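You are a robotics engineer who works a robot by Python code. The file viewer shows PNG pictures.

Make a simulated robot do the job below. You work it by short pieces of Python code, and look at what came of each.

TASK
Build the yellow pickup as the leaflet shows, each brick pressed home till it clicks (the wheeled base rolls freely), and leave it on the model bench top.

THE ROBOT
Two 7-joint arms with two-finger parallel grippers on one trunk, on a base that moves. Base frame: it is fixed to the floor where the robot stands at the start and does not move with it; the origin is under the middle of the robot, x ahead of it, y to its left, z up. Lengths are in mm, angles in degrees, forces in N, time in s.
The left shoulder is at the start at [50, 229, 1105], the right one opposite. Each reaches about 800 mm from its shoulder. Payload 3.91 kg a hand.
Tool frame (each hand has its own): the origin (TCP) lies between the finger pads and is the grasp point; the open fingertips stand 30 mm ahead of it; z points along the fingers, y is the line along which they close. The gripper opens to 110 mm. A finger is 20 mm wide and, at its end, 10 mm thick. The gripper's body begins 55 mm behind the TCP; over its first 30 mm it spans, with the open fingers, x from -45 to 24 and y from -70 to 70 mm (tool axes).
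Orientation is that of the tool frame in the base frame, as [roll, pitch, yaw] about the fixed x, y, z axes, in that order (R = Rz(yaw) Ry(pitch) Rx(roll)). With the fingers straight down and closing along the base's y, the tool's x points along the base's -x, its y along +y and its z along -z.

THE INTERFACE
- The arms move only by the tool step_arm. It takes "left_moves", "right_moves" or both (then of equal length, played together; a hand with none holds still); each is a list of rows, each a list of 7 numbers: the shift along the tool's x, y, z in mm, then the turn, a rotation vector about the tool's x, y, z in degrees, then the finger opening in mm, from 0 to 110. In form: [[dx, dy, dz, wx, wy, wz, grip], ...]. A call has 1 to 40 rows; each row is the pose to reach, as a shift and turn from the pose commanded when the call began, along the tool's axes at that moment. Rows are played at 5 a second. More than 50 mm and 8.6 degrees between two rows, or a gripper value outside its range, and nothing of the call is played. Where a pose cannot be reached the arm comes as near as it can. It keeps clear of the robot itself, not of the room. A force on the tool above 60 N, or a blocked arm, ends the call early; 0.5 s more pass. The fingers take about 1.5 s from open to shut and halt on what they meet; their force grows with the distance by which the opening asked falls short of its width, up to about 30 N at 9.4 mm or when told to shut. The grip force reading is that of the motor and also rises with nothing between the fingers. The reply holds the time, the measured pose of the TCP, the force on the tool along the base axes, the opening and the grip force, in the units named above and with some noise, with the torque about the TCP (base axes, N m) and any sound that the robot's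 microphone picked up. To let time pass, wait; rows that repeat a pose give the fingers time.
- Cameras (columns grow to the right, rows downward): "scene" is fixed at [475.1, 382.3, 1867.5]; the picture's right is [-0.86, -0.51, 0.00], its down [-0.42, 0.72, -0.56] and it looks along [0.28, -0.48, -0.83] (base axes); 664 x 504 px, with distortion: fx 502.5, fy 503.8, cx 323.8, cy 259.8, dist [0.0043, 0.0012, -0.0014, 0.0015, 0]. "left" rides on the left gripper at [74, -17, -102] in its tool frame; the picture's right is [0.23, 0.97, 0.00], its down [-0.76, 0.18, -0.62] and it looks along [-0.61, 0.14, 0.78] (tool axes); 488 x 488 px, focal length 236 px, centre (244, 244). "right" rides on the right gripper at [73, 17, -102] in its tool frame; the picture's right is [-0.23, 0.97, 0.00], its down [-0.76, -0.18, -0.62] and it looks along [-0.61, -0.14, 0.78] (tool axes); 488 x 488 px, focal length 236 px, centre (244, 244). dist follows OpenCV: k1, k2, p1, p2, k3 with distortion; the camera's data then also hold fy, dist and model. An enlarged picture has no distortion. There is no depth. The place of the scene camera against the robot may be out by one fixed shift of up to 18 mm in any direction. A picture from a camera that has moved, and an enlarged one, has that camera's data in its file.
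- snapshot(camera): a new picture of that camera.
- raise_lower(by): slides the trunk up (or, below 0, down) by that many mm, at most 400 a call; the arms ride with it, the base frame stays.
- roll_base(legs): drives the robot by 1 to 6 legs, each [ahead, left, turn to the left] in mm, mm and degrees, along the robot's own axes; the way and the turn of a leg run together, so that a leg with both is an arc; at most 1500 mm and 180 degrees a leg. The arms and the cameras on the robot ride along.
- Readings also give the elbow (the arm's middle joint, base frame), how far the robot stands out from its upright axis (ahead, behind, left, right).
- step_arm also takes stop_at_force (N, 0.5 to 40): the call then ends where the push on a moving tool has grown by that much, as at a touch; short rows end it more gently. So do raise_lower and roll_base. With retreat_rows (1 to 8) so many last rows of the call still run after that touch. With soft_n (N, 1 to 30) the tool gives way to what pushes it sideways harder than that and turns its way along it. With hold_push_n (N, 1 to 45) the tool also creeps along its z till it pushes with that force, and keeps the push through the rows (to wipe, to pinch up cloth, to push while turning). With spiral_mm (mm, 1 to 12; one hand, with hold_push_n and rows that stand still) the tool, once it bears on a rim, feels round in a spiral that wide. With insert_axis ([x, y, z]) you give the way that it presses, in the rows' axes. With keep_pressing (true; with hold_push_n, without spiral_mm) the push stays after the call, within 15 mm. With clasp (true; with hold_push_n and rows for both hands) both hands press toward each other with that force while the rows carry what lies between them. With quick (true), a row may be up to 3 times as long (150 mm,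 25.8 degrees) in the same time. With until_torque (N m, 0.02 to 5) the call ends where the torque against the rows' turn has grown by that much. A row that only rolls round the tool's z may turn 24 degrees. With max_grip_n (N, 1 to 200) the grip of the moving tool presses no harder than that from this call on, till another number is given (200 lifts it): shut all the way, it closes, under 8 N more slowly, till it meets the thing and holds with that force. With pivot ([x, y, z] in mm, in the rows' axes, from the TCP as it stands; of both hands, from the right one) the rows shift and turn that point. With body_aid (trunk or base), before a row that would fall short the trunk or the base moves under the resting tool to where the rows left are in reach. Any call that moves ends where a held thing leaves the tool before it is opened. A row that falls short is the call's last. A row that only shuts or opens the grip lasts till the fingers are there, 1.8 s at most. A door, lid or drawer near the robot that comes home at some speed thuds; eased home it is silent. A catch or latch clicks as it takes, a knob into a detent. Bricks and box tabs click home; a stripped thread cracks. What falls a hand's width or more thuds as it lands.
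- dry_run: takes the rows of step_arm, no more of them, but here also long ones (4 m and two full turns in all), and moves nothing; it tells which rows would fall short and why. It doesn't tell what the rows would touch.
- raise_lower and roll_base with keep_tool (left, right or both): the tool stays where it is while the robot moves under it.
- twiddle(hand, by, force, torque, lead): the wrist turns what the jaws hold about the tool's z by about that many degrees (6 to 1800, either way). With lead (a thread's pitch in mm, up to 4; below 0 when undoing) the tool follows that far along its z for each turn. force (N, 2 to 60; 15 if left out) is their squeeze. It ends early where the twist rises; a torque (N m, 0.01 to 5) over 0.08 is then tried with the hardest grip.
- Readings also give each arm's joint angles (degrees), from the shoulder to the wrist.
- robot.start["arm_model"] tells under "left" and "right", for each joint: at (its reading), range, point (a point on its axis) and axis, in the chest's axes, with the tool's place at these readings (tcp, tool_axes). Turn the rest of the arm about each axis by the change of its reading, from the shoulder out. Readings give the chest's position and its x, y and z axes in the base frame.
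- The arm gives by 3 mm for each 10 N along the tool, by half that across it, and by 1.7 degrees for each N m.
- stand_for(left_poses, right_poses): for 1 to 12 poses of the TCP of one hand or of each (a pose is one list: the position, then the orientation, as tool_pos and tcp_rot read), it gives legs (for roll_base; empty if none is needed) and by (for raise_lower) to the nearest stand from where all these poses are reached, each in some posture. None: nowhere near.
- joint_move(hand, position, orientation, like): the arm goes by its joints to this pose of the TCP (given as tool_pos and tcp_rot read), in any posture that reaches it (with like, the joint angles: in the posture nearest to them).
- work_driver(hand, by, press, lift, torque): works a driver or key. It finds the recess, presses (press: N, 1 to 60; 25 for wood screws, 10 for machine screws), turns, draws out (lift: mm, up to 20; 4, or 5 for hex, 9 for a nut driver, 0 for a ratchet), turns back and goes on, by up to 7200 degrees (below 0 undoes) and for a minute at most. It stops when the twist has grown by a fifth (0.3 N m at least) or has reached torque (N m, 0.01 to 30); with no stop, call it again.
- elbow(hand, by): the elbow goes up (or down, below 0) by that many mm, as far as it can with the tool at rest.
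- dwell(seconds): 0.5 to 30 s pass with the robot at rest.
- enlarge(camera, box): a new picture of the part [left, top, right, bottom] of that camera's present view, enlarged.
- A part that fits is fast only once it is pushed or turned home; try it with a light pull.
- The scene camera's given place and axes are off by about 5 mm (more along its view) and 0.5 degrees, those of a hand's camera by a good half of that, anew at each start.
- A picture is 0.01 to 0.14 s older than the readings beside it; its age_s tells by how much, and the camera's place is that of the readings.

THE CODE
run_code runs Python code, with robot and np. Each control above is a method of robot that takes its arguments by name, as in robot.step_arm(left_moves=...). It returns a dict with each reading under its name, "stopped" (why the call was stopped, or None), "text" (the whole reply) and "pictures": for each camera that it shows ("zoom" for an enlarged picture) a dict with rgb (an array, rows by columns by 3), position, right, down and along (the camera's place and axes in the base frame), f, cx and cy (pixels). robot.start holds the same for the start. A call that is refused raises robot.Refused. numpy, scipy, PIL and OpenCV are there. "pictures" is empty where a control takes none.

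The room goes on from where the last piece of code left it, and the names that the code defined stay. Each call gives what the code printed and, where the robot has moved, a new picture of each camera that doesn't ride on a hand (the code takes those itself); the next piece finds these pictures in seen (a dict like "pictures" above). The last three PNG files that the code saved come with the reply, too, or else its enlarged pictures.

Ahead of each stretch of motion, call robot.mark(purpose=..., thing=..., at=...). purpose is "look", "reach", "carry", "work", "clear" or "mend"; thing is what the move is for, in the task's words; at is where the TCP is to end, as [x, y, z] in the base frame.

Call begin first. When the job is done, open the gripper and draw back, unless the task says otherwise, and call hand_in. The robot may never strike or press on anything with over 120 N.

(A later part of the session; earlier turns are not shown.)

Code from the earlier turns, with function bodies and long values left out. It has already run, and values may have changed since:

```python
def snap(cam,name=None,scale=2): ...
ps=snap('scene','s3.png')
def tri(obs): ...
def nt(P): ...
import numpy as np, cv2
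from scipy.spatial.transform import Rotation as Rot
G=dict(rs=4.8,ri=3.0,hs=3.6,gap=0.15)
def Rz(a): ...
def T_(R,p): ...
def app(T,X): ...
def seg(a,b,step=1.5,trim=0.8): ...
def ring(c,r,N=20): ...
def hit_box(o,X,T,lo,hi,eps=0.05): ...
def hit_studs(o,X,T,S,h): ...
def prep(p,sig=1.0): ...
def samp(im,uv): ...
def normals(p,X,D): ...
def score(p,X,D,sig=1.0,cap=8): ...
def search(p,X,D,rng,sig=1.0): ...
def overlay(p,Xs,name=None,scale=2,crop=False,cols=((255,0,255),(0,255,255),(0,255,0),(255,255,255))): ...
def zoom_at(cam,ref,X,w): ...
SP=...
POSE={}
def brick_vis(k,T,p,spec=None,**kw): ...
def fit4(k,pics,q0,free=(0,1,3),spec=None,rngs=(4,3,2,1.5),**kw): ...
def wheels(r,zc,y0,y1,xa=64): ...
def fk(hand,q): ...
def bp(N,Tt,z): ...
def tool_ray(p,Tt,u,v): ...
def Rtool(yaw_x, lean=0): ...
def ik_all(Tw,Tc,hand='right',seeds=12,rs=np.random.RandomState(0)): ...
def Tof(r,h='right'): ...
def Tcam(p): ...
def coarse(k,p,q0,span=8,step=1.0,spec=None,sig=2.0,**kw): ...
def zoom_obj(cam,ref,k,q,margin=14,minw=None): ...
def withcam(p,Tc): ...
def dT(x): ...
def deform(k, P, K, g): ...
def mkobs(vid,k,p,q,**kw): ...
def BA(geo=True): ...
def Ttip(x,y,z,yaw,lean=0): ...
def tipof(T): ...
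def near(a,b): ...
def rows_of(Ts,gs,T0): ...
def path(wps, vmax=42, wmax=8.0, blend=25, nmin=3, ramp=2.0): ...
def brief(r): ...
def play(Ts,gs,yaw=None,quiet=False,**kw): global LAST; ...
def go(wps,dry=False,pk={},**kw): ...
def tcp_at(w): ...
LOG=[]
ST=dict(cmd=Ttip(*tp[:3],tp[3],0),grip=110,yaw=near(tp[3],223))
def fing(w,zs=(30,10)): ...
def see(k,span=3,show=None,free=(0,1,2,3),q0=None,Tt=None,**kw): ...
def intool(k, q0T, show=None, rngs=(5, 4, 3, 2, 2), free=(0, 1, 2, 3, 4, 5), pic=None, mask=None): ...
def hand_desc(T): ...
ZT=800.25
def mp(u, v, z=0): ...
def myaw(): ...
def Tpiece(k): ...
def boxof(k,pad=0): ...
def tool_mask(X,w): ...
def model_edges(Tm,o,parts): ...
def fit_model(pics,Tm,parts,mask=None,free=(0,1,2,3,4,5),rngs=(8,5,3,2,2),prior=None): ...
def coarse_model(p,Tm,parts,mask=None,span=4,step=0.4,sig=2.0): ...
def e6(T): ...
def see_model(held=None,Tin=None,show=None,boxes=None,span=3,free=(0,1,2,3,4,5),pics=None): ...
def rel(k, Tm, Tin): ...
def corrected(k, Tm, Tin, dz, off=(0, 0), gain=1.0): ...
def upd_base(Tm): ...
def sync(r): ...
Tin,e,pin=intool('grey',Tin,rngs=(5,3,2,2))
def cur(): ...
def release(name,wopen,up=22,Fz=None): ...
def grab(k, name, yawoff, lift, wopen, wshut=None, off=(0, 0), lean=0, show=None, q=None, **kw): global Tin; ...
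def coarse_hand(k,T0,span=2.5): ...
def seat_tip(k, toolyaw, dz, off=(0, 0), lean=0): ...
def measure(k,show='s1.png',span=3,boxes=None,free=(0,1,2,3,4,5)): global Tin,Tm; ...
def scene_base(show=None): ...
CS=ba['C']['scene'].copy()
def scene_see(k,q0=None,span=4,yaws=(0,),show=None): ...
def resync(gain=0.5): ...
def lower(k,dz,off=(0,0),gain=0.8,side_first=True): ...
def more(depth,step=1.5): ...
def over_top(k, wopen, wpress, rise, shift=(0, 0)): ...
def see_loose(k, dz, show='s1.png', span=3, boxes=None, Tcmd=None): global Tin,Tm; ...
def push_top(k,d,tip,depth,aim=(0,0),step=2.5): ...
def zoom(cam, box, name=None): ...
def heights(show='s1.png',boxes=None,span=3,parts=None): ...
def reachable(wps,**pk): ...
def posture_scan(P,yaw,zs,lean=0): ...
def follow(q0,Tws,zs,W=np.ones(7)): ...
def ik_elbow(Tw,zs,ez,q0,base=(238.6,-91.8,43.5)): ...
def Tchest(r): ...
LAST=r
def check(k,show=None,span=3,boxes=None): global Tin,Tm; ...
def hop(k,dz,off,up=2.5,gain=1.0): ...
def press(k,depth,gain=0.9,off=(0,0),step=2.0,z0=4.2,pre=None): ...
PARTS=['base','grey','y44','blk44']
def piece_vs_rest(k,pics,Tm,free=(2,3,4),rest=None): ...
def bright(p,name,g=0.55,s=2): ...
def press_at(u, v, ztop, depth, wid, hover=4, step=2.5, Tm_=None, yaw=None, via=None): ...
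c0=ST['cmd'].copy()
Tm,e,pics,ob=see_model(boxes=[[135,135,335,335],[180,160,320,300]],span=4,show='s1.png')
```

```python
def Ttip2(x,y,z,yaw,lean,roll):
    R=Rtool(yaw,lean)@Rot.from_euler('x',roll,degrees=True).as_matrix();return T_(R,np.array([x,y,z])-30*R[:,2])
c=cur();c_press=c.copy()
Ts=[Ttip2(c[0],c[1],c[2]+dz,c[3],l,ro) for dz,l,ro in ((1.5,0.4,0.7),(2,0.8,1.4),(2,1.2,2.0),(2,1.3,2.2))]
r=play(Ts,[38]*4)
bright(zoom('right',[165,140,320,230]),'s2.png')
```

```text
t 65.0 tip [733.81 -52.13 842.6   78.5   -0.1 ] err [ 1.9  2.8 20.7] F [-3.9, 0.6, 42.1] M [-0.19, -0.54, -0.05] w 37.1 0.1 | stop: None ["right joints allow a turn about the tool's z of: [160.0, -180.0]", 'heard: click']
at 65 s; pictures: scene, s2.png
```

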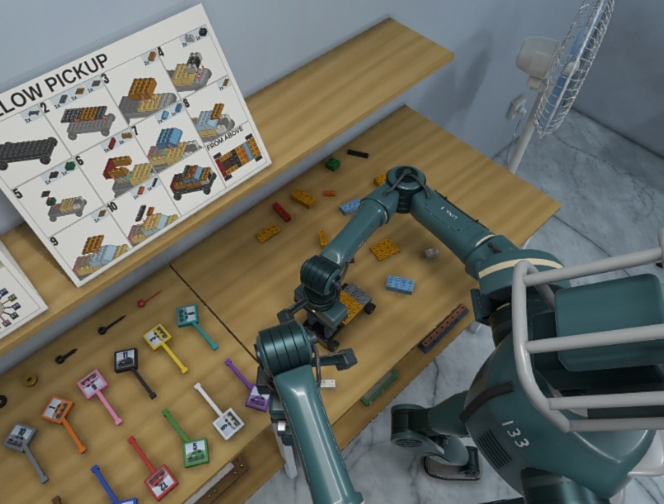

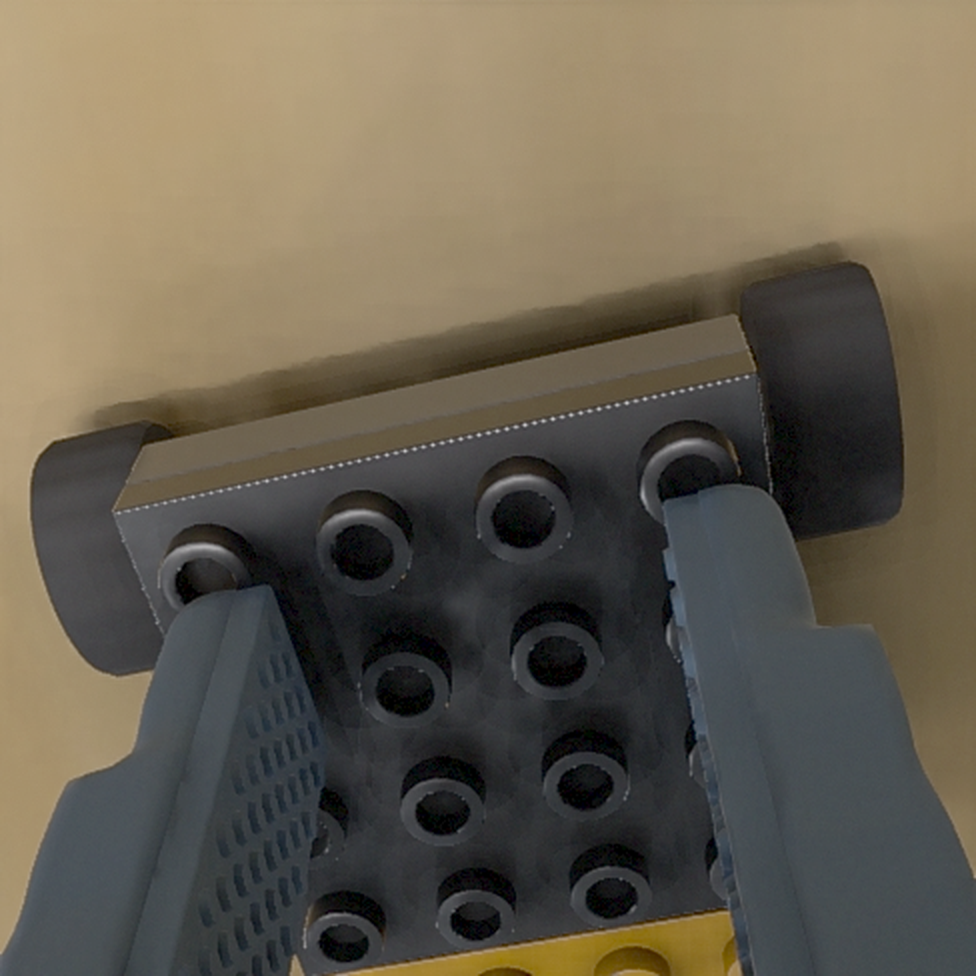

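```python
src5=r'''
def shoulder(): return app(Tchest(LAST),[50,-229,0])
def Tload(x,y,z,yaw,lean,depth):
    # pose with the tilt that offsets the arm's give under a push of that commanded depth
    d=np.array([x,y])-shoulder()[:2];d/=np.linalg.norm(d)
    R=Rot.from_rotvec(np.radians(0.058*max(depth,0))*np.array([-d[1],d[0],0])).as_matrix()@Rtool(yaw,lean)
    return T_(R,np.array([x,y,z])-30*R[:,2])
def do_press(pre,w,ds,g=None):
    Ts=list(pre)+[Tload(w[0],w[1],w[2]-d,w[3],w[4],d-1.5) for d in ds];ST['press']=(np.array(w[:5],float),float(ds[-1]))
    g=g or [ST['grip']]*len(pre)
    return play(Ts,list(g)+[g[-1] if g else ST['grip']]*len(ds),w[3])
def press(k,depth,gain=0.9,off=(0,0),step=2.0,z0=4.2,pre=None):
    w=corrected(k,Tm,Tin,z0,off=off,gain=gain);P=[]
    if pre is not None: P.append(Ttip(*corrected(k,Tm,Tin,pre[2],off=pre[:2],gain=gain)))
    return do_press(P,w,np.r_[0,1.0,np.linspace(2.2,depth,int(np.ceil((depth-2.2)/step))+1)])
def more(depth,step=1.5):
    w,d0=ST['press'];return do_press([],w,d0+np.linspace(0,depth,int(np.ceil(depth/step))+1)[1:])
def unload_rows():
    w,d0=ST['press'];F=LAST['right_wrist_force'][2];d=max(0,F-1.0)/2.5
    z=w[2]-d0+d
    return ([Tload(w[0],w[1],z-0.4*d,w[3],w[4],0.4*d)] if d>3 else [])+[Ttip(w[0],w[1],z,w[3],w[4])],np.r_[w[:2],z,w[3:5]]
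def release(name,wopen,up=22,wend=None):
    Ts,c=unload_rows();gs=[ST['grip']]*len(Ts);P=lambda z:Ttip(c[0],c[1],c[2]+z,c[3],c[4])
    robot.mark(purpose='clear',thing=name,at=tcp_at([c[0],c[1],c[2]+up,c[3],c[4]]))
    if wopen!=ST['grip']: Ts+=[P(0)];gs+=[wopen]
    Ts+=[P(up*0.35),P(up)];gs+=[wopen,wend or wopen]
    r=play(Ts,gs,c[3]);resync();return r
def over_top(k,wopen,wpress,rise):
    Ts,c=unload_rows();gs=[ST['grip']]*len(Ts);P=lambda z:Ttip(c[0],c[1],c[2]+z,c[3],c[4])
    return play(Ts+[P(0),P(rise*0.5),P(rise),P(rise)],gs+[wopen]*3+[wpress],c[3])
def push_top(k,d,tip,depth,aim=(0,0),step=2.5):
    c=cur();s=Rz(myaw()-180)[:2,:2]@(np.array(aim)-tip[:2]);z=c[2]-(tip[2]-(d[2]+SP[k][2]+G['hs']+0.5))
    w=np.r_[c[:2]+s,z,c[3],c[4]]
    return do_press([Ttip(w[0],w[1],min(c[2],z+2),w[3],w[4])],w,np.r_[0,np.linspace(1.5,depth,int(np.ceil((depth-1.5)/step))+1)])
def rock(dl,dr,ease=1.5):
    w,d0=ST['press'];T0=Tload(w[0],w[1],w[2]-d0+ease,w[3],w[4],d0-ease);tip=app(T0,[0,0,30]);Ts=[]
    for a in (0.35,0.7,1,1):
        R=T0[:3,:3]@Rot.from_euler('yx',[-dl*a,dr*a],degrees=True).as_matrix();Ts.append(T_(R,tip-30*R[:,2]))
    ST['press']=(w,d0-ease);return play(Ts,[ST['grip']]*4)
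def base_from_scene():
    x=scene_base();POSE['base'][[0,1,3]]=x[[0,1,5]]+[1.3,2.8,0]
def clicked(r): return 'click' in r['text']
'''
open('lib5.py','w').write(src5);exec(src5)
ST['press']=(np.r_[c_press[:2],c_press[2]+2+20,c_press[3],0],20.0)
upd_base(np.linalg.inv(ST['cmd'])@Tof(LAST)@Tm)
r=release('black 4x4 plate',38,up=20,wend=55)
g=POSE['y24a'];yw=near(g[3]+180,80);print(nt(g[:3]),yw)
wp=[[*bp(835,40,862),80,0,76],[*bp(930,-30,834),82,0,76],[g[0],g[1],ZT+32,yw,0,76]]
if reachable(wp+[[g[0],g[1],ZT+4,yw,0,76]],blend=50):
    robot.mark(purpose='reach',thing='yellow 2x4 brick',at=tcp_at([g[0],g[1],ZT+5,yw,0]))
    r=go(wp,pk=dict(blend=50,vmax=36),stop_at_force=None) if False else go(wp,pk=dict(blend=50,vmax=36));resync()
    q,p=see('y24a',show='s1.png',span=5);snap('right','s2.png')
```

```text
t 66.4 tip [732.01 -54.55 859.4   78.4   -0.1 ] err [1.3 0.8 1. ] F [-0.7, -0.7, 0.2] M [0.0, -0.04, 0.01] w 54.8 0.1 | stop: None ["right joints allow a turn about the tool's z of: [160.0, -180.0]"]
(1051.7, -93.5, 800.2) 84.18708689014113
t 69.7 tip [ 983.66 -381.59  830.4    84.2    -0.2 ] err [-0.8 -0.2 -1.9] F [0.8, 0.6, 0.9] M [0.0, 0.01, -0.01] w 75.7 0.1 | stop: None ["right joints allow a turn about the tool's z of: [250.0, -90.0]"]
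   rows 14 q [84.1, 63.7, -79.1, 38.0, -95.9, 91.4, -80.4] elbow (763.7, -177.7, 1046.0)
  see y24a [ 985.42 -378.39  801.13  -95.78] moved [0.94 3.09 0.89 0.03] e 0.31
at 70 s; pictures: scene, s1.png, s2.png
```

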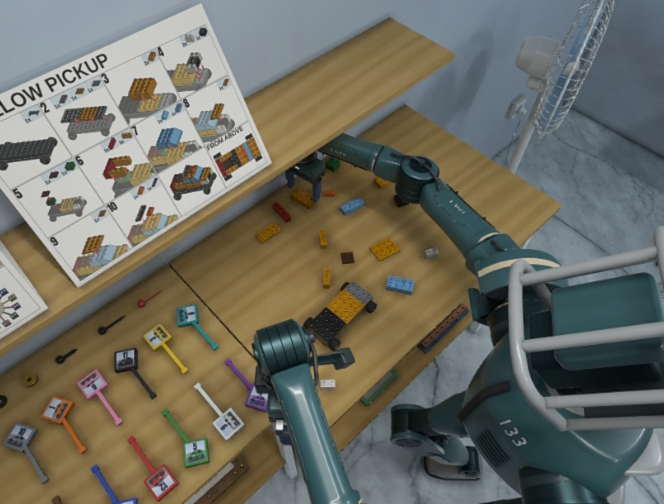

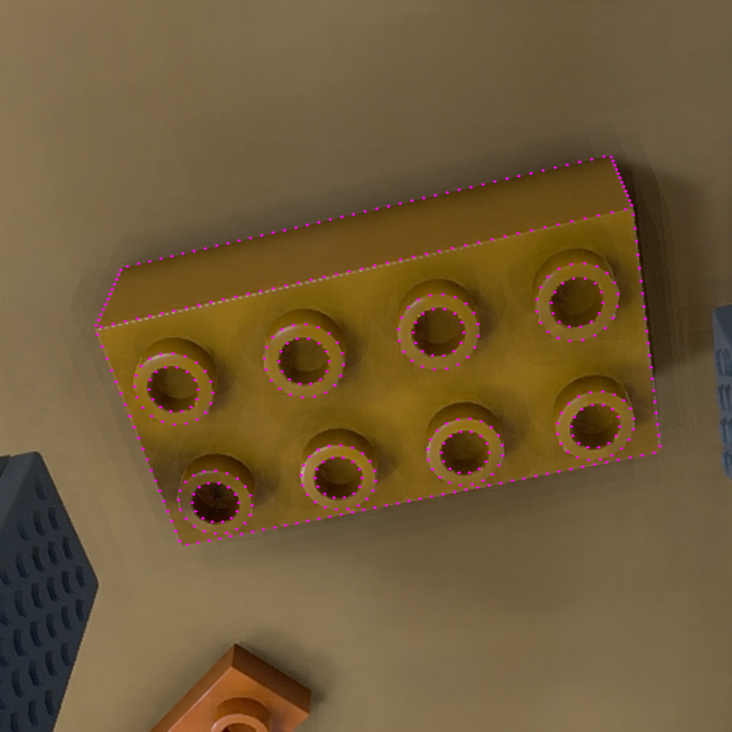

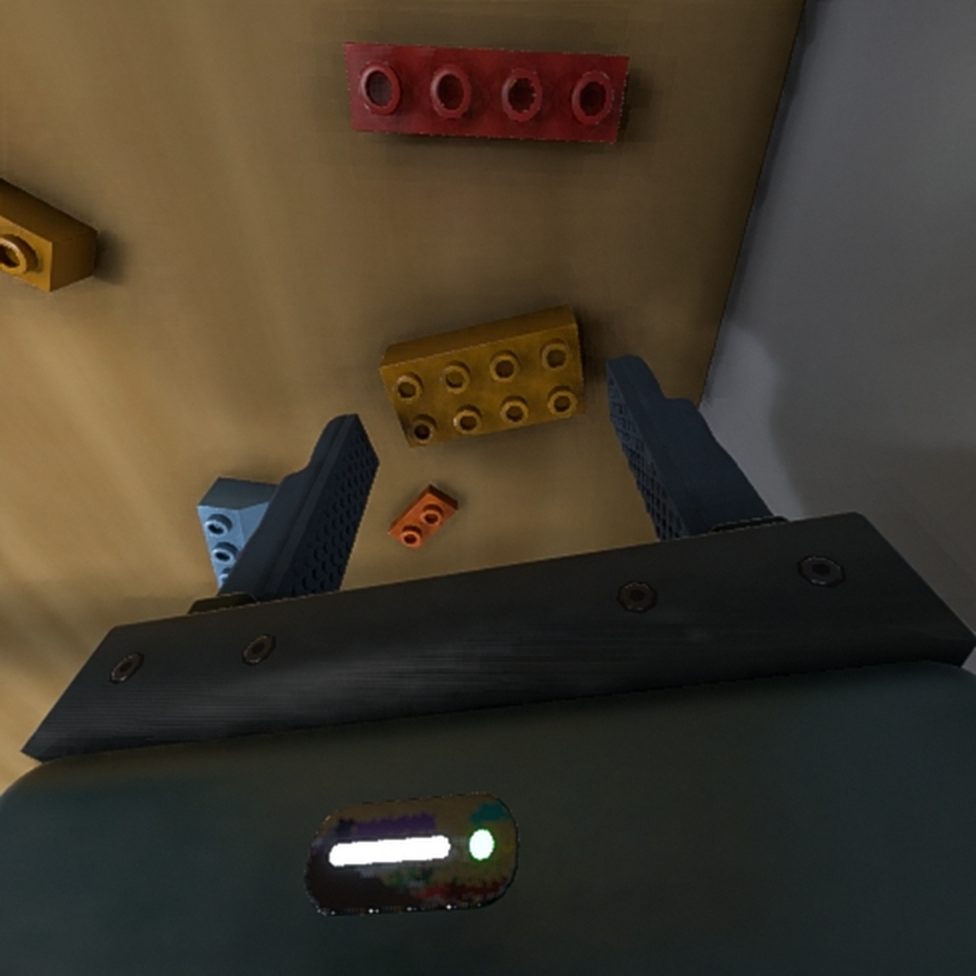

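```python
BOFF=np.zeros(5)
r=grab('y24a','yellow 2x4 brick',180,4,76,q=q)
base_from_scene()
w=seat_tip('y24a',78,9.5);c=cur();print(w)
wp=[[c[0],c[1],ZT+33,c[3],0,50],[*bp(925,-50,ZT+35),82,0,50],[*bp(820,10,872),80,0,50],[w[0],w[1],w[2]+16,w[3],0,50],[*w,50]]
if 58<r['right_grip_width']<66 and reachable(wp,blend=30):
    robot.mark(purpose='carry',thing='yellow 2x4 brick',at=tcp_at(w))
    r=go(wp,pk=dict(blend=30,vmax=38));resync()
    d=measure('y24a');upd_base(Tm)
```

```text
t 71.3 tip [ 984.36 -378.69  804.8    84.2    -0.2 ] err [-1.  -0.4 -0.3] F [-0.4, -0.1, 0.6] M [-0.01, -0.01, 0.03] w 63.0 30.0 | stop: None ["right joints allow a turn about the tool's z of: [250.0, -90.0]"]
   gripped [ -0.55  -0.09  -4.18   0.06  -0.16 179.98] 0.24
   scene base [ 716.7  -117.28 -101.76] was [ 719.86 -111.11 -101.76] 0.17
[ 711.50196999 -145.24740254  852.35607625   78.25866413    0.        ]
t 74.4 tip [ 712.36 -145.48  851.8    78.4    -0.1 ] err [ 0.7 -0.3 -0.6] F [-0.4, 0.4, -0.4] M [0.01, 0.0, 0.02] w 62.6 30.3 | stop: None ["right joints allow a turn about the tool's z of: [170.0, -170.0]"]
   rows 13 q [78.5, 76.0, -74.9, 127.3, -90.1, 94.8, 2.4] elbow (737.6, -240.2, 1048.2)
   in hand [  -0.4    -0.12   -4.08    0.15   -0.06 -179.91] 0.3 | rel [-1.24  1.21  9.15  0.12 -0.13  0.23] 0.22 | model [ 717.1 -115.4  825.5    0.     0.1 -101.9]
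at 74 s; pictures: scene, hand.png, s1.png
```

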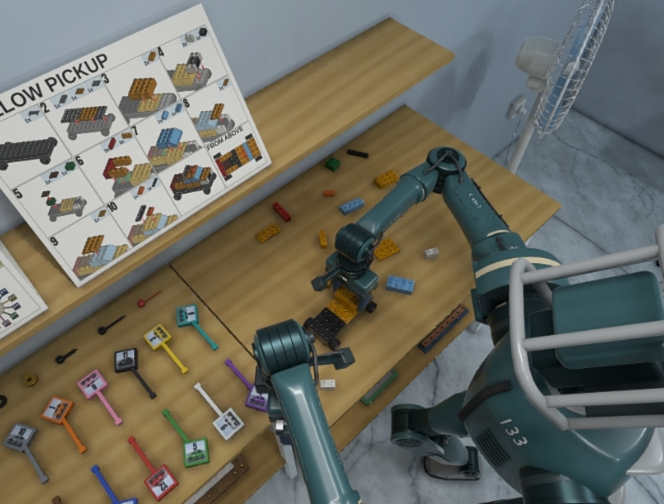

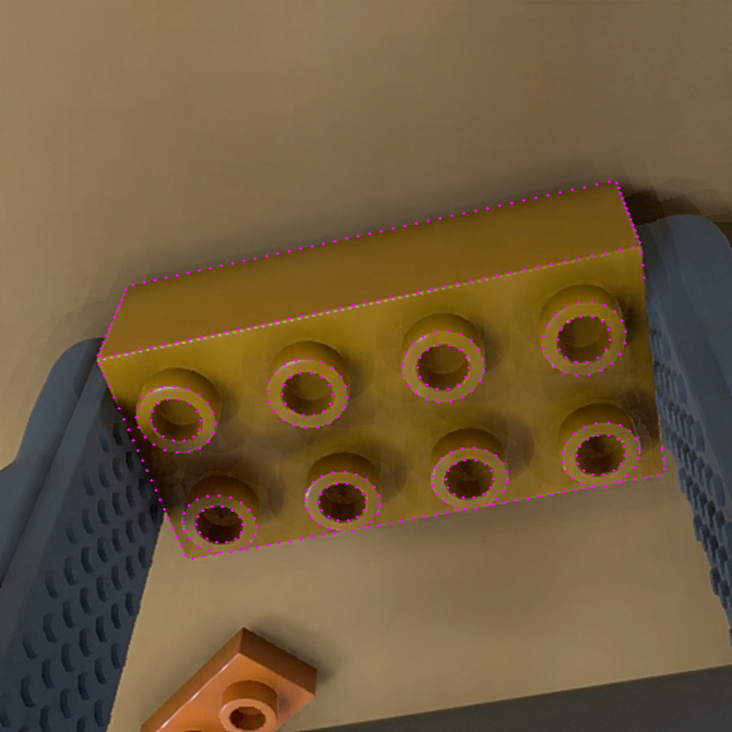

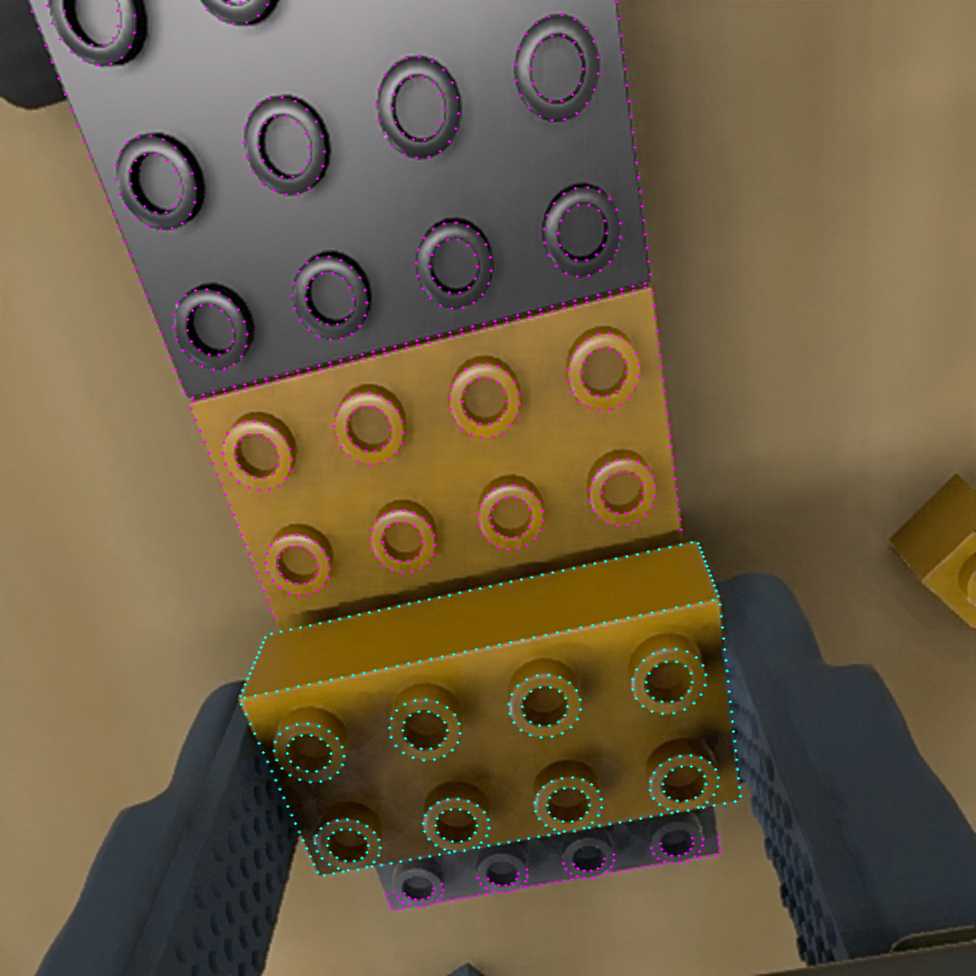

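```python
def seat(k,name,depth,off1=(0,0),off2=(0,0),boxes=None,dz=5.6,tol=1.25):
    robot.mark(purpose='work',thing=name,at=tcp_at(seat_tip(k,ST['yaw'],0,lean=cur()[4])))
    r=lower(k,dz,off=off1,gain=0.9);d=measure(k,boxes=boxes)
    if not(max(abs(d[0]),abs(d[1]))<tol and 3.4<d[2]<dz+1.3 and abs(d[5])<1): print('NOT PRESSED');return None,d
    r=press(k,depth,gain=0.9,off=off2);d=check(k,'s1.png',boxes=boxes);return r,d
r,d=seat('y24a','yellow 2x4 brick',15.5)
```

```text
t 75.1 tip [ 710.12 -147.99  849.1    77.8    -0.1 ] err [-0.7 -1.8  0.6] F [0.0, -0.1, -0.1] M [-0.01, -0.01, -0.03] w 62.6 29.9 | stop: None ["right joints allow a turn about the tool's z of: [170.0, -170.0]"]
   in hand [  -0.39   -0.17   -4.05    0.24   -0.1  -179.85] 0.28 | rel [ 1.53 -0.4   6.37  0.31 -0.13 -0.18] 0.24 | model [ 717.8 -113.9  824.7   -0.1    0.  -101.6]
NOT PRESSED
at 75 s; pictures: scene, s1.png
```

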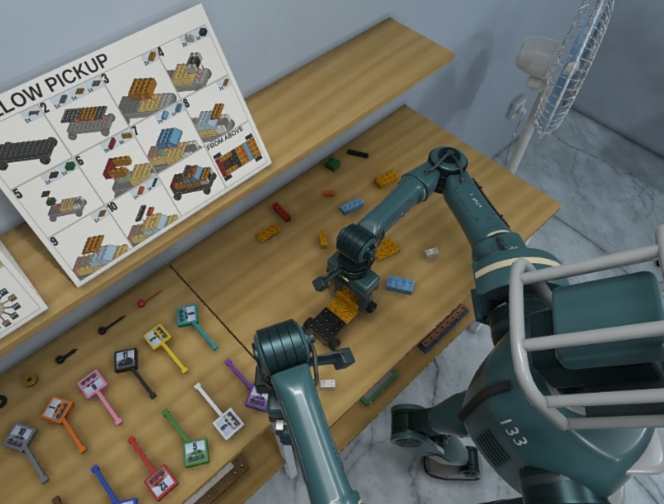

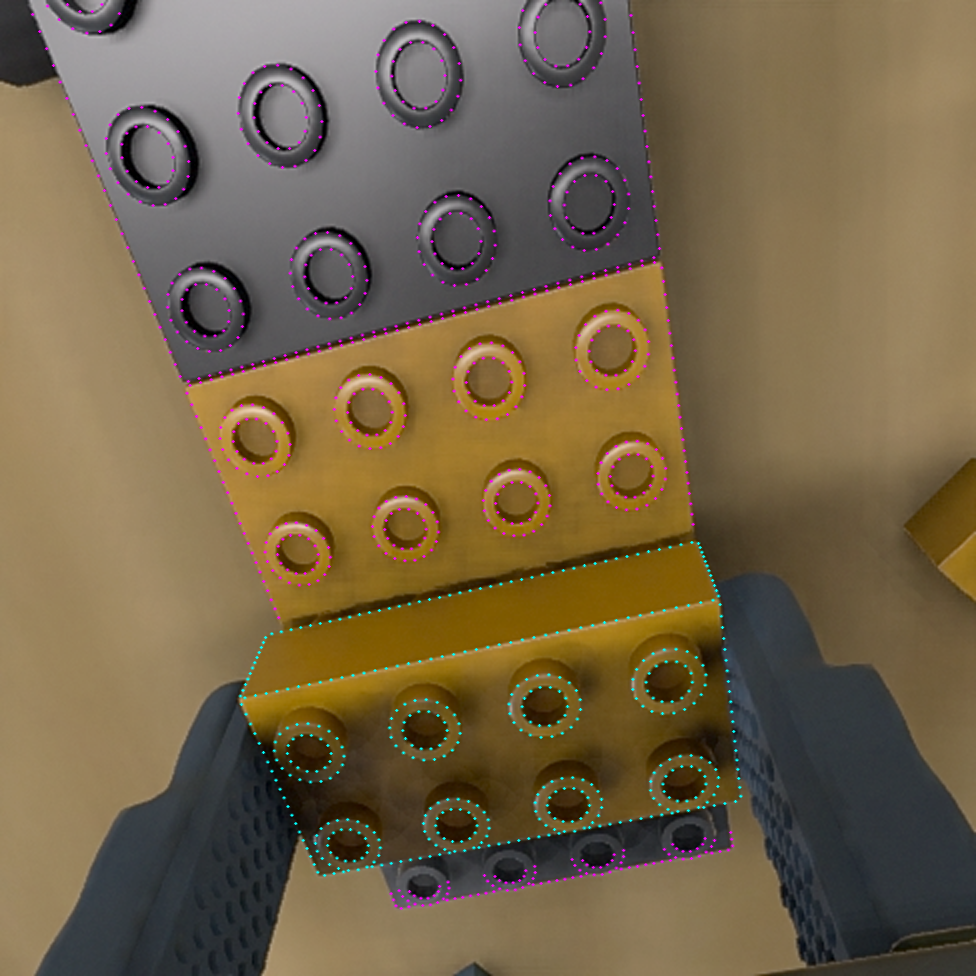

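```python
d=measure('y24a')
for T,l in LOG[-3:]: print(l['time_s'],l['right_joint angles'],l['chest position'],l['chest axes'][2],(np.array(l['right_tool_pos'])-T[:3,3]).round(1))
# tool pose by joint readings against the command, for all free-air stops so far
for T,l in LOG:
    if abs(l['right_wrist_force'][2])<2:
        Tc=T_(np.array(l['chest axes']).T,l['chest position']);F=Tc@fk('right',l['right_joint angles'])[0]
        print(l['time_s'],(np.array(l['right_tool_pos'])-F[:3,3]).round(1),l['chest position'])
```

```text
in hand [  -0.4    -0.13   -4.06    0.2    -0.11 -179.89] 0.27 | rel [ 1.54 -0.44  6.36  0.25 -0.15 -0.21] 0.24 | model [ 717.8 -113.9  824.7   -0.     0.  -101.6]
71.3 [80.8, 62.8, -78.9, 37.2, -94.7, 88.3, -80.3] [259.1, -52.7, 1056.4] [0.0, 0.0, 1.0] [-1.  -0.4 -0.3]
74.4 [78.5, 76.0, -74.9, 127.3, -90.1, 94.8, 2.4] [257.9, -52.6, 1060.8] [0.0, 0.0, 1.0] [ 0.7 -0.3 -0.6]
75.1 [78.1, 76.7, -75.1, 128.0, -90.4, 94.2, 2.8] [257.9, -52.6, 1060.7] [0.0, 0.0, 1.0] [-0.7 -1.8  0.6]
5.5 [-1.   0.6  0.7] [238.8, -92.4, 1060.8]
6.9 [0.2 0.7 0.9] [238.8, -92.3, 1060.8]
9.2 [-1.8  1.   0.6] [238.8, -92.3, 1060.8]
10.2 [-1.8  0.8  0.6] [238.8, -92.3, 1060.7]
11.1 [-1.9  0.8  0.6] [238.8, -92.3, 1060.8]
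15.0 [-0.2  1.   0.9] [238.8, -92.3, 1060.8]
16.0 [-0.5  1.5 -0.3] [238.9, -92.3, 1060.8]
17.8 [-0.8  0.8 -0.9] [238.8, -92.3, 1060.7]
22.6 [ 1.2 -0.2 -0.4] [237.1, -91.5, 1060.9]
24.7 [ 1.3  0.1 -0.2] [237.1, -91.5, 1061.0]
26.2 [ 0.7  0.3 -1.8] [237.1, -91.5, 1061.0]
28.5 [ 1.   1.9 -0.9] [237.1, -91.5, 1061.0]
29.3 [ 1.4 -0.7  0.1] [237.2, -91.5, 1061.0]
34.3 [-0.8 -0.7 -1.1] [239.3, -90.4, 1061.3]
38.7 [-1.4  0.4 -1.5] [238.9, -91.5, 1061.3]
41.4 [-1.2  0.4  0. ] [238.7, -91.3, 1058.5]
43.8 [-0.5  0.6  0.4] [258.9, -51.5, 1057.9]
45.5 [ 1.3 -1.3 -0.3] [259.1, -52.1, 1060.4]
48.7 [ 1.3 -0.3  1.3] [258.3, -51.6, 1055.4]
49.6 [ 1.1 -1.7  0.1] [258.2, -51.4, 1055.4]
50.7 [ 1.  -2.2  3. ] [258.3, -51.4, 1055.4]
54.7 [ 1.5 -1.4  0.9] [257.7, -51.9, 1055.8]
59.6 [ 0.  -0.6 -0.3] [258.6, -51.7, 1056.6]
66.4 [-0.2  0.7  0.5] [258.6, -52.3, 1057.8]
69.7 [-1.3  0.9  1. ] [259.2, -52.7, 1056.4]
71.3 [-2.4 -0.4  0.1] [259.1, -52.7, 1056.4]
74.4 [ 0.5 -0.2 -0.6] [257.9, -52.6, 1060.8]
75.1 [ 0.7 -0.5 -0.4] [257.9, -52.6, 1060.7]
at 75 s; pictures: s1.png
```

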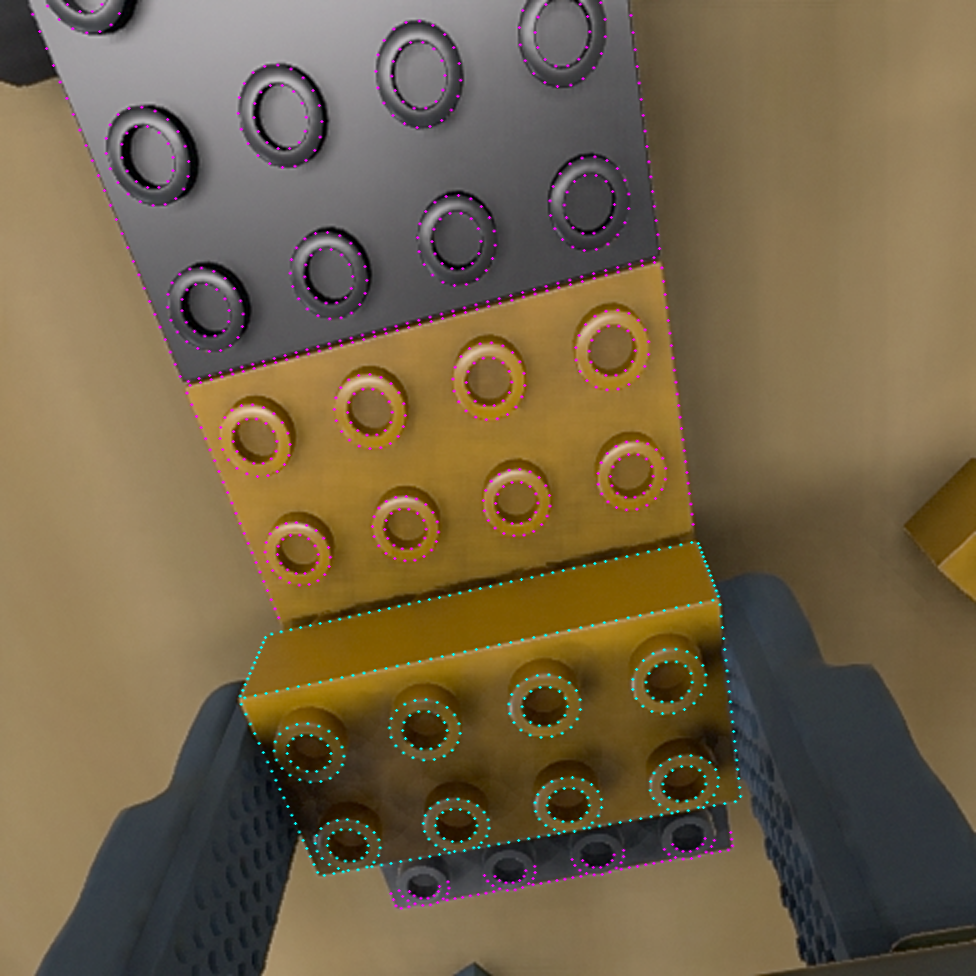

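```python
def start_and_press(k,depth,gain=0.6,off=(0,0),boxes=None,first=4.0,pre=None):
    r=press(k,first,gain=gain,off=off,pre=pre);d=check(k,'s1.png',boxes=boxes)
    if clicked(r): return r,d
    if max(abs(d[0]),abs(d[1]))<0.6 and d[2]<4.1:
        r=more(depth-first,step=2.2);d=check(k,'s1.png',boxes=boxes)
    else: print('NOT STARTED')
    return r,d
r,d=start_and_press('y24a',15.5,pre=(0,0,5.6))
```

```text
t 76.5 tip [ 711.5  -144.22  844.8    78.1     0.  ] err [0.3 1.2 2.4] F [-1.2, -0.3, 9.2] M [-0.01, -0.03, 0.05] w 62.6 29.9 | stop: None ["right joints allow a turn about the tool's z of: [170.0, -170.0]"]
   in hand [  -0.45   -0.16   -4.1     0.25   -0.19 -179.87] rel [-0.02  0.14  3.19  0.27 -0.28  0.08] 0.21
t 77.9 tip [ 710.62 -145.3   843.7    78.1    -0.2 ] err [-0.8 -0.1 12.8] F [-1.4, 0.4, 25.5] M [-0.03, -0.1, -0.04] w 62.6 30.2 | stop: None ["right joints allow a turn about the tool's z of: [170.0, -170.0]", 'heard: click']
   in hand [  -0.47   -0.14   -4.09    0.2    -0.21 -179.9 ] rel [ 0.    0.12  0.    0.13 -0.15  0.08] 0.2
at 78 s; pictures: scene, s1.png
```

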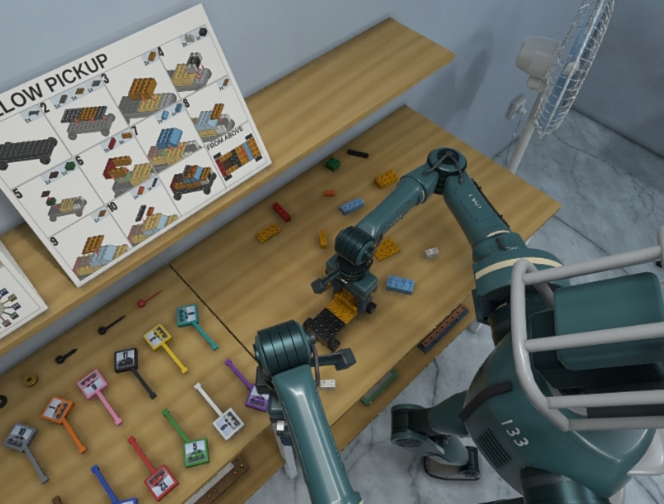

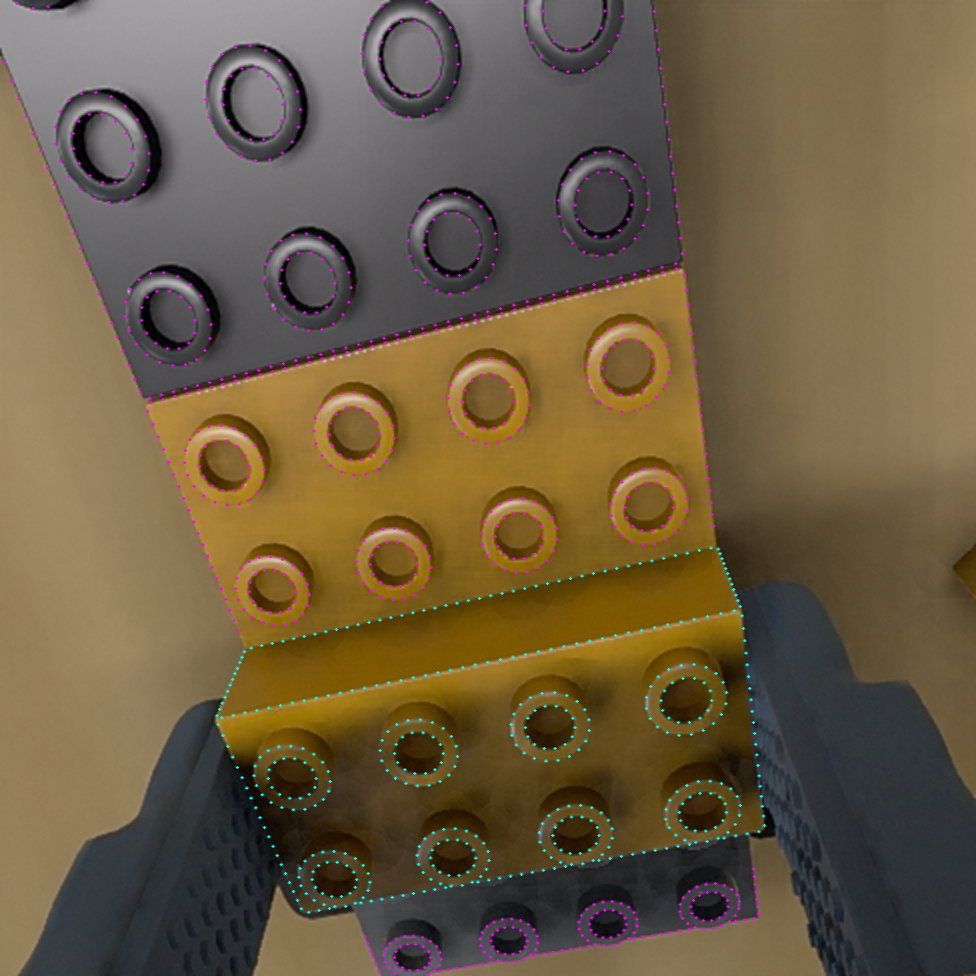

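```python
PARTS.append('y24a')
r=release('yellow 2x4 brick',75,up=27)
q,e,s=scene_see('y24b');print((q-POSE['y24b']).round(1),s)
g=POSE['y24b'];yw=near(g[3],150)
wp=[[*bp(835,-140,866),118,0,76],[*bp(900,-250,836),143,0,76],[g[0],g[1],ZT+33,yw,0,76]]
if reachable(wp+[[g[0],g[1],ZT+4,yw,0,76]],blend=50):
    robot.mark(purpose='reach',thing='yellow 2x4 brick',at=tcp_at([g[0],g[1],ZT+5,yw,0]))
    r=go(wp,pk=dict(blend=50,vmax=38));resync()
    q,p=see('y24b',show='s1.png',span=5)
```

```text
t 79.6 tip [ 712.15 -146.32  868.2    78.2    -0.4 ] err [ 1.  -1.1  0.5] F [-0.6, -0.9, -0.4] M [0.01, 0.0, -0.02] w 75.0 0.0 | stop: None ["right joints allow a turn about the tool's z of: [170.0, -170.0]"]
[-0.  -0.   0.  -0.1] 7.132943446714317
t 82.8 tip [ 819.04 -559.79  830.3   154.2    -0.1 ] err [-1.1  1.3 -3. ] F [-0.1, -0.1, -0.7] M [0.01, 0.01, -0.03] w 75.6 0.2 | stop: None ["right joints allow a turn about the tool's z of: [330.0, -10.0]"]
   rows 14 q [78.1, 103.8, -83.6, 69.2, -85.1, 86.1, -158.8] elbow (643.9, -354.6, 1068.1)
  see y24b [ 820.55 -559.82  801.13 -205.86] moved [0.49 1.47 0.89 0.07] e 0.28
at 83 s; pictures: scene, s1.png
```

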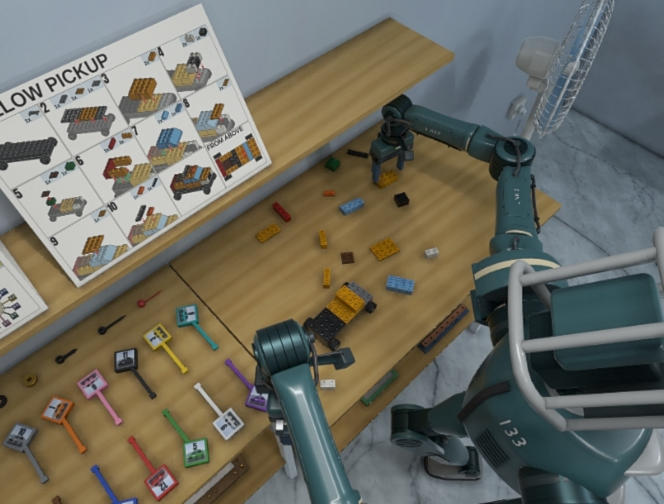

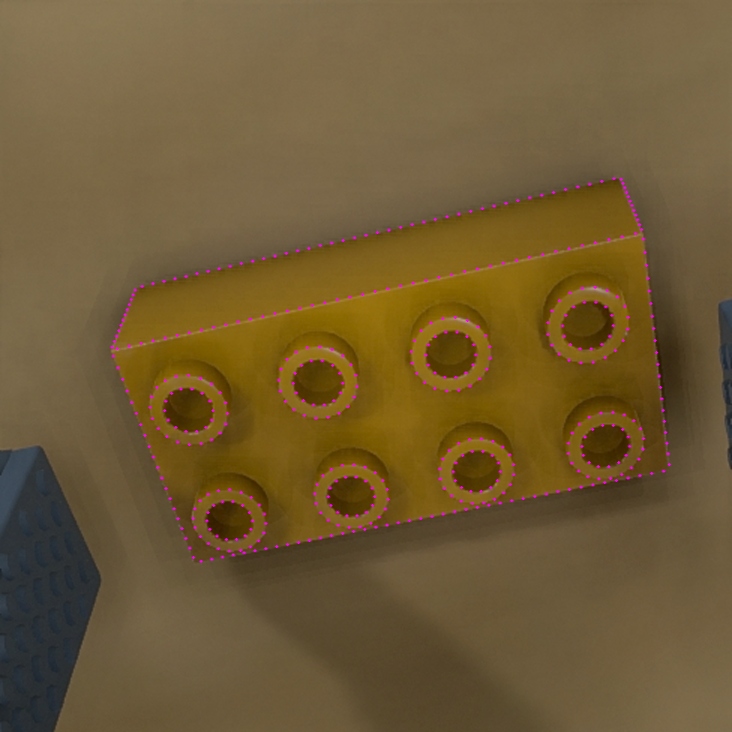

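```python
def base_from_scene():
    x=scene_base();POSE['base'][[0,1,3]]=x[[0,1,5]]+[1.0,2.6,0]
r=grab('y24b','yellow 2x4 brick',0,4,76,q=q)
base_from_scene()
w=seat_tip('y24b',78,9.5,off=(-2.6,0));w1=seat_tip('y24b',78,36,off=(-5,0));c=cur();print(w)
wp=[[c[0],c[1],ZT+34,c[3],0,50],[*bp(895,-225,ZT+38),140,0,50],[*bp(800,-40,880),100,0,50],[*w1,50],[*w,50]]
if 58<r['right_grip_width']<66 and reachable(wp,blend=22):
    robot.mark(purpose='carry',thing='yellow 2x4 brick',at=tcp_at(w))
    r=go(wp,pk=dict(blend=22,vmax=40,ramp=2.8));resync()
    d=measure('y24b');upd_base(Tm)
```

```text
t 84.8 tip [ 820.12 -560.54  806.6   153.9    -0.1 ] err [-0.4 -0.9  1.5] F [0.4, 0.2, 0.4] M [0.0, 0.0, 0.0] w 62.9 29.8 | stop: None ["right joints allow a turn about the tool's z of: [330.0, -10.0]"]
   gripped [-0.04 -0.04 -6.05  0.18  0.45  0.08] 0.24
   scene base [ 717.01 -116.61 -101.86] was [ 717.05 -115.41 -101.88] 0.16
[ 718.52221777 -111.42048646  854.21801917   78.06633152    0.        ]
t 88.4 tip [ 716.59 -112.25  855.3    78.3     0.1 ] err [-1.9 -0.8  1.1] F [0.0, 0.1, -0.7] M [0.01, 0.0, 0.03] w 62.9 29.7 | stop: None ["right joints allow a turn about the tool's z of: [160.0, -170.0]"]
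   rows 16 q [83.6, 69.1, -78.5, 123.9, -88.8, 96.0, 6.1] elbow (754.6, -203.6, 1043.4)
   in hand [ 0.14 -0.11 -5.92 -0.02  0.12  0.19] 0.29 | rel [-1.94 -1.28 12.27 -0.08 -0.3   0.36] 0.22 | model [ 718.6 -113.8  823.2    0.1    0.2 -102.1]
at 88 s; pictures: scene, hand.png, s1.png
```

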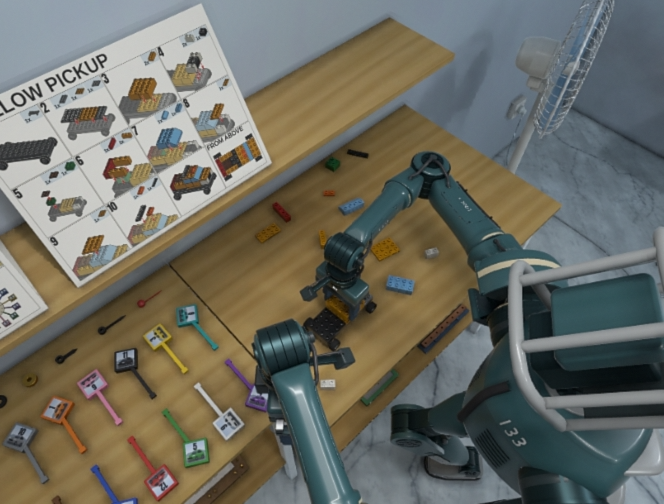

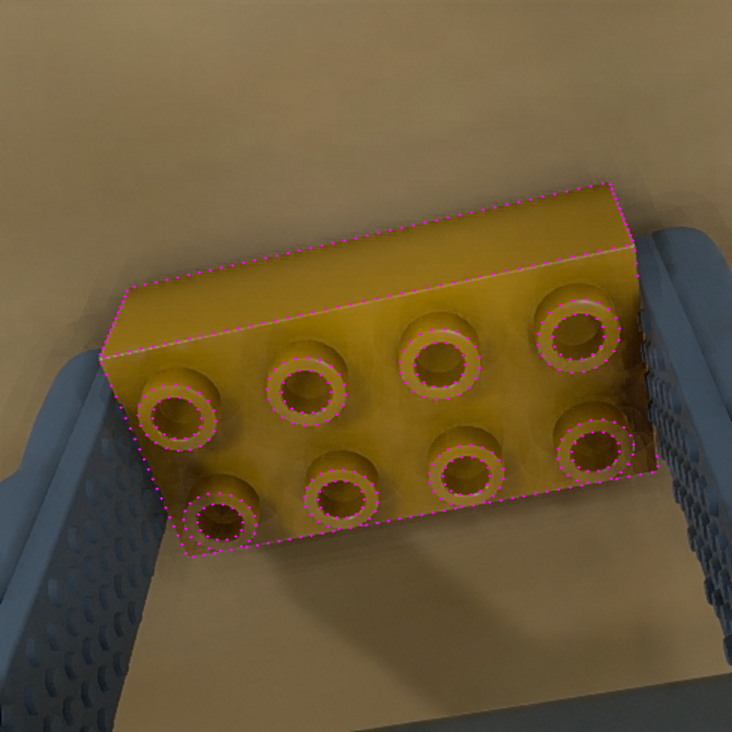

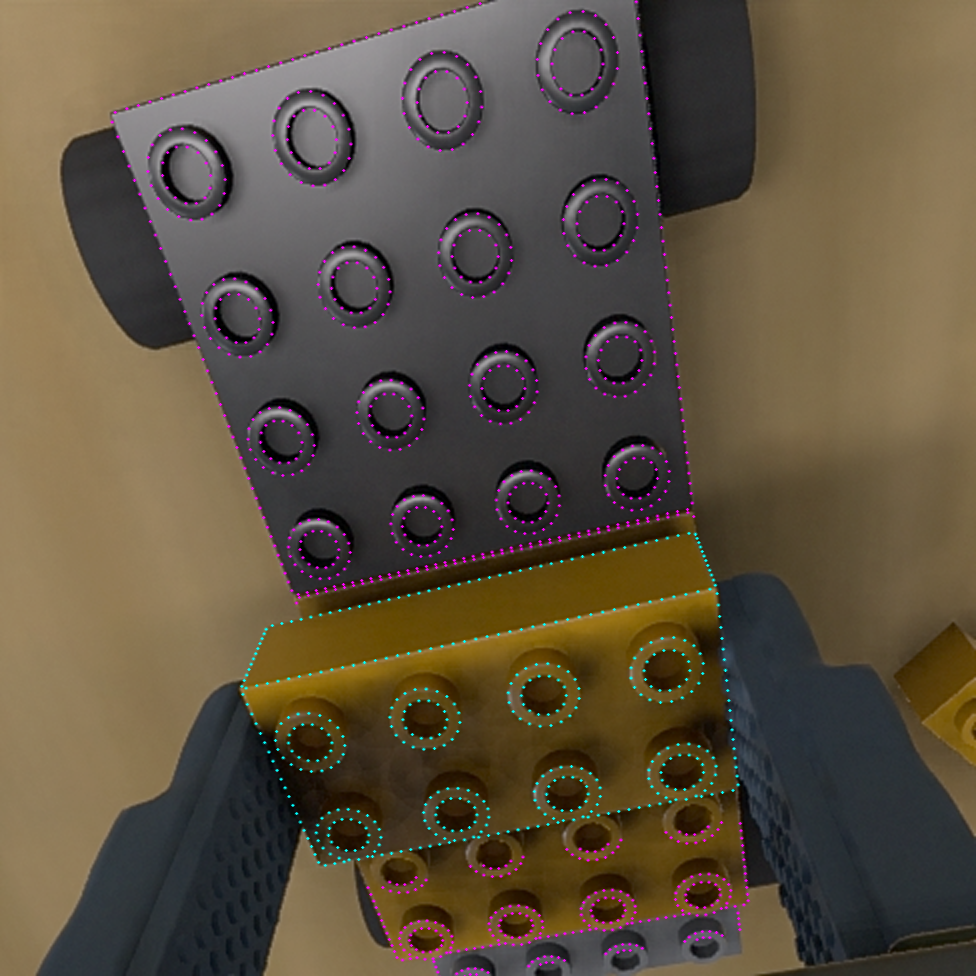

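```python
def seat(k,name,depth,off1=(0,0),off2=(0,0),boxes=None,dz=6.0,tol=1.6,first=4.0):
    robot.mark(purpose='work',thing=name,at=tcp_at(seat_tip(k,ST['yaw'],0,lean=cur()[4])))
    r=lower(k,dz,off=off1,gain=0.75);d=measure(k,boxes=boxes)
    if not(max(abs(d[0]),abs(d[1]))<tol and 3.4<d[2]<dz+1.6 and abs(d[5])<1): print('NOT PRESSED');return None,d
    pre=(off2[0],off2[1],5.3) if d[2]>5.8 and max(abs(d[0]),abs(d[1]))>0.5 else None
    return start_and_press(k,depth,gain=0.7,off=off2,boxes=boxes,pre=pre,first=first)
r,d=seat('y24b','yellow 2x4 brick',15.5,off1=(-0.4,0),off2=(-0.1,0))
```

```text
t 89.3 tip [ 720.64 -113.34  849.4    77.8     0.1 ] err [ 2.4 -0.2  0.9] F [0.1, 0.9, 0.2] M [-0.04, -0.01, -0.02] w 62.9 29.5 | stop: None ["right joints allow a turn about the tool's z of: [160.0, -170.0]"]
   in hand [ 0.18 -0.08 -5.86  0.04  0.11  0.17] 0.35 | rel [-2.7   0.72  5.5  -0.18 -0.2  -0.2 ] 0.22 | model [ 717.2 -115.4  823.7    0.1    0.1 -101.8]
NOT PRESSED
at 89 s; pictures: scene, s1.png
```

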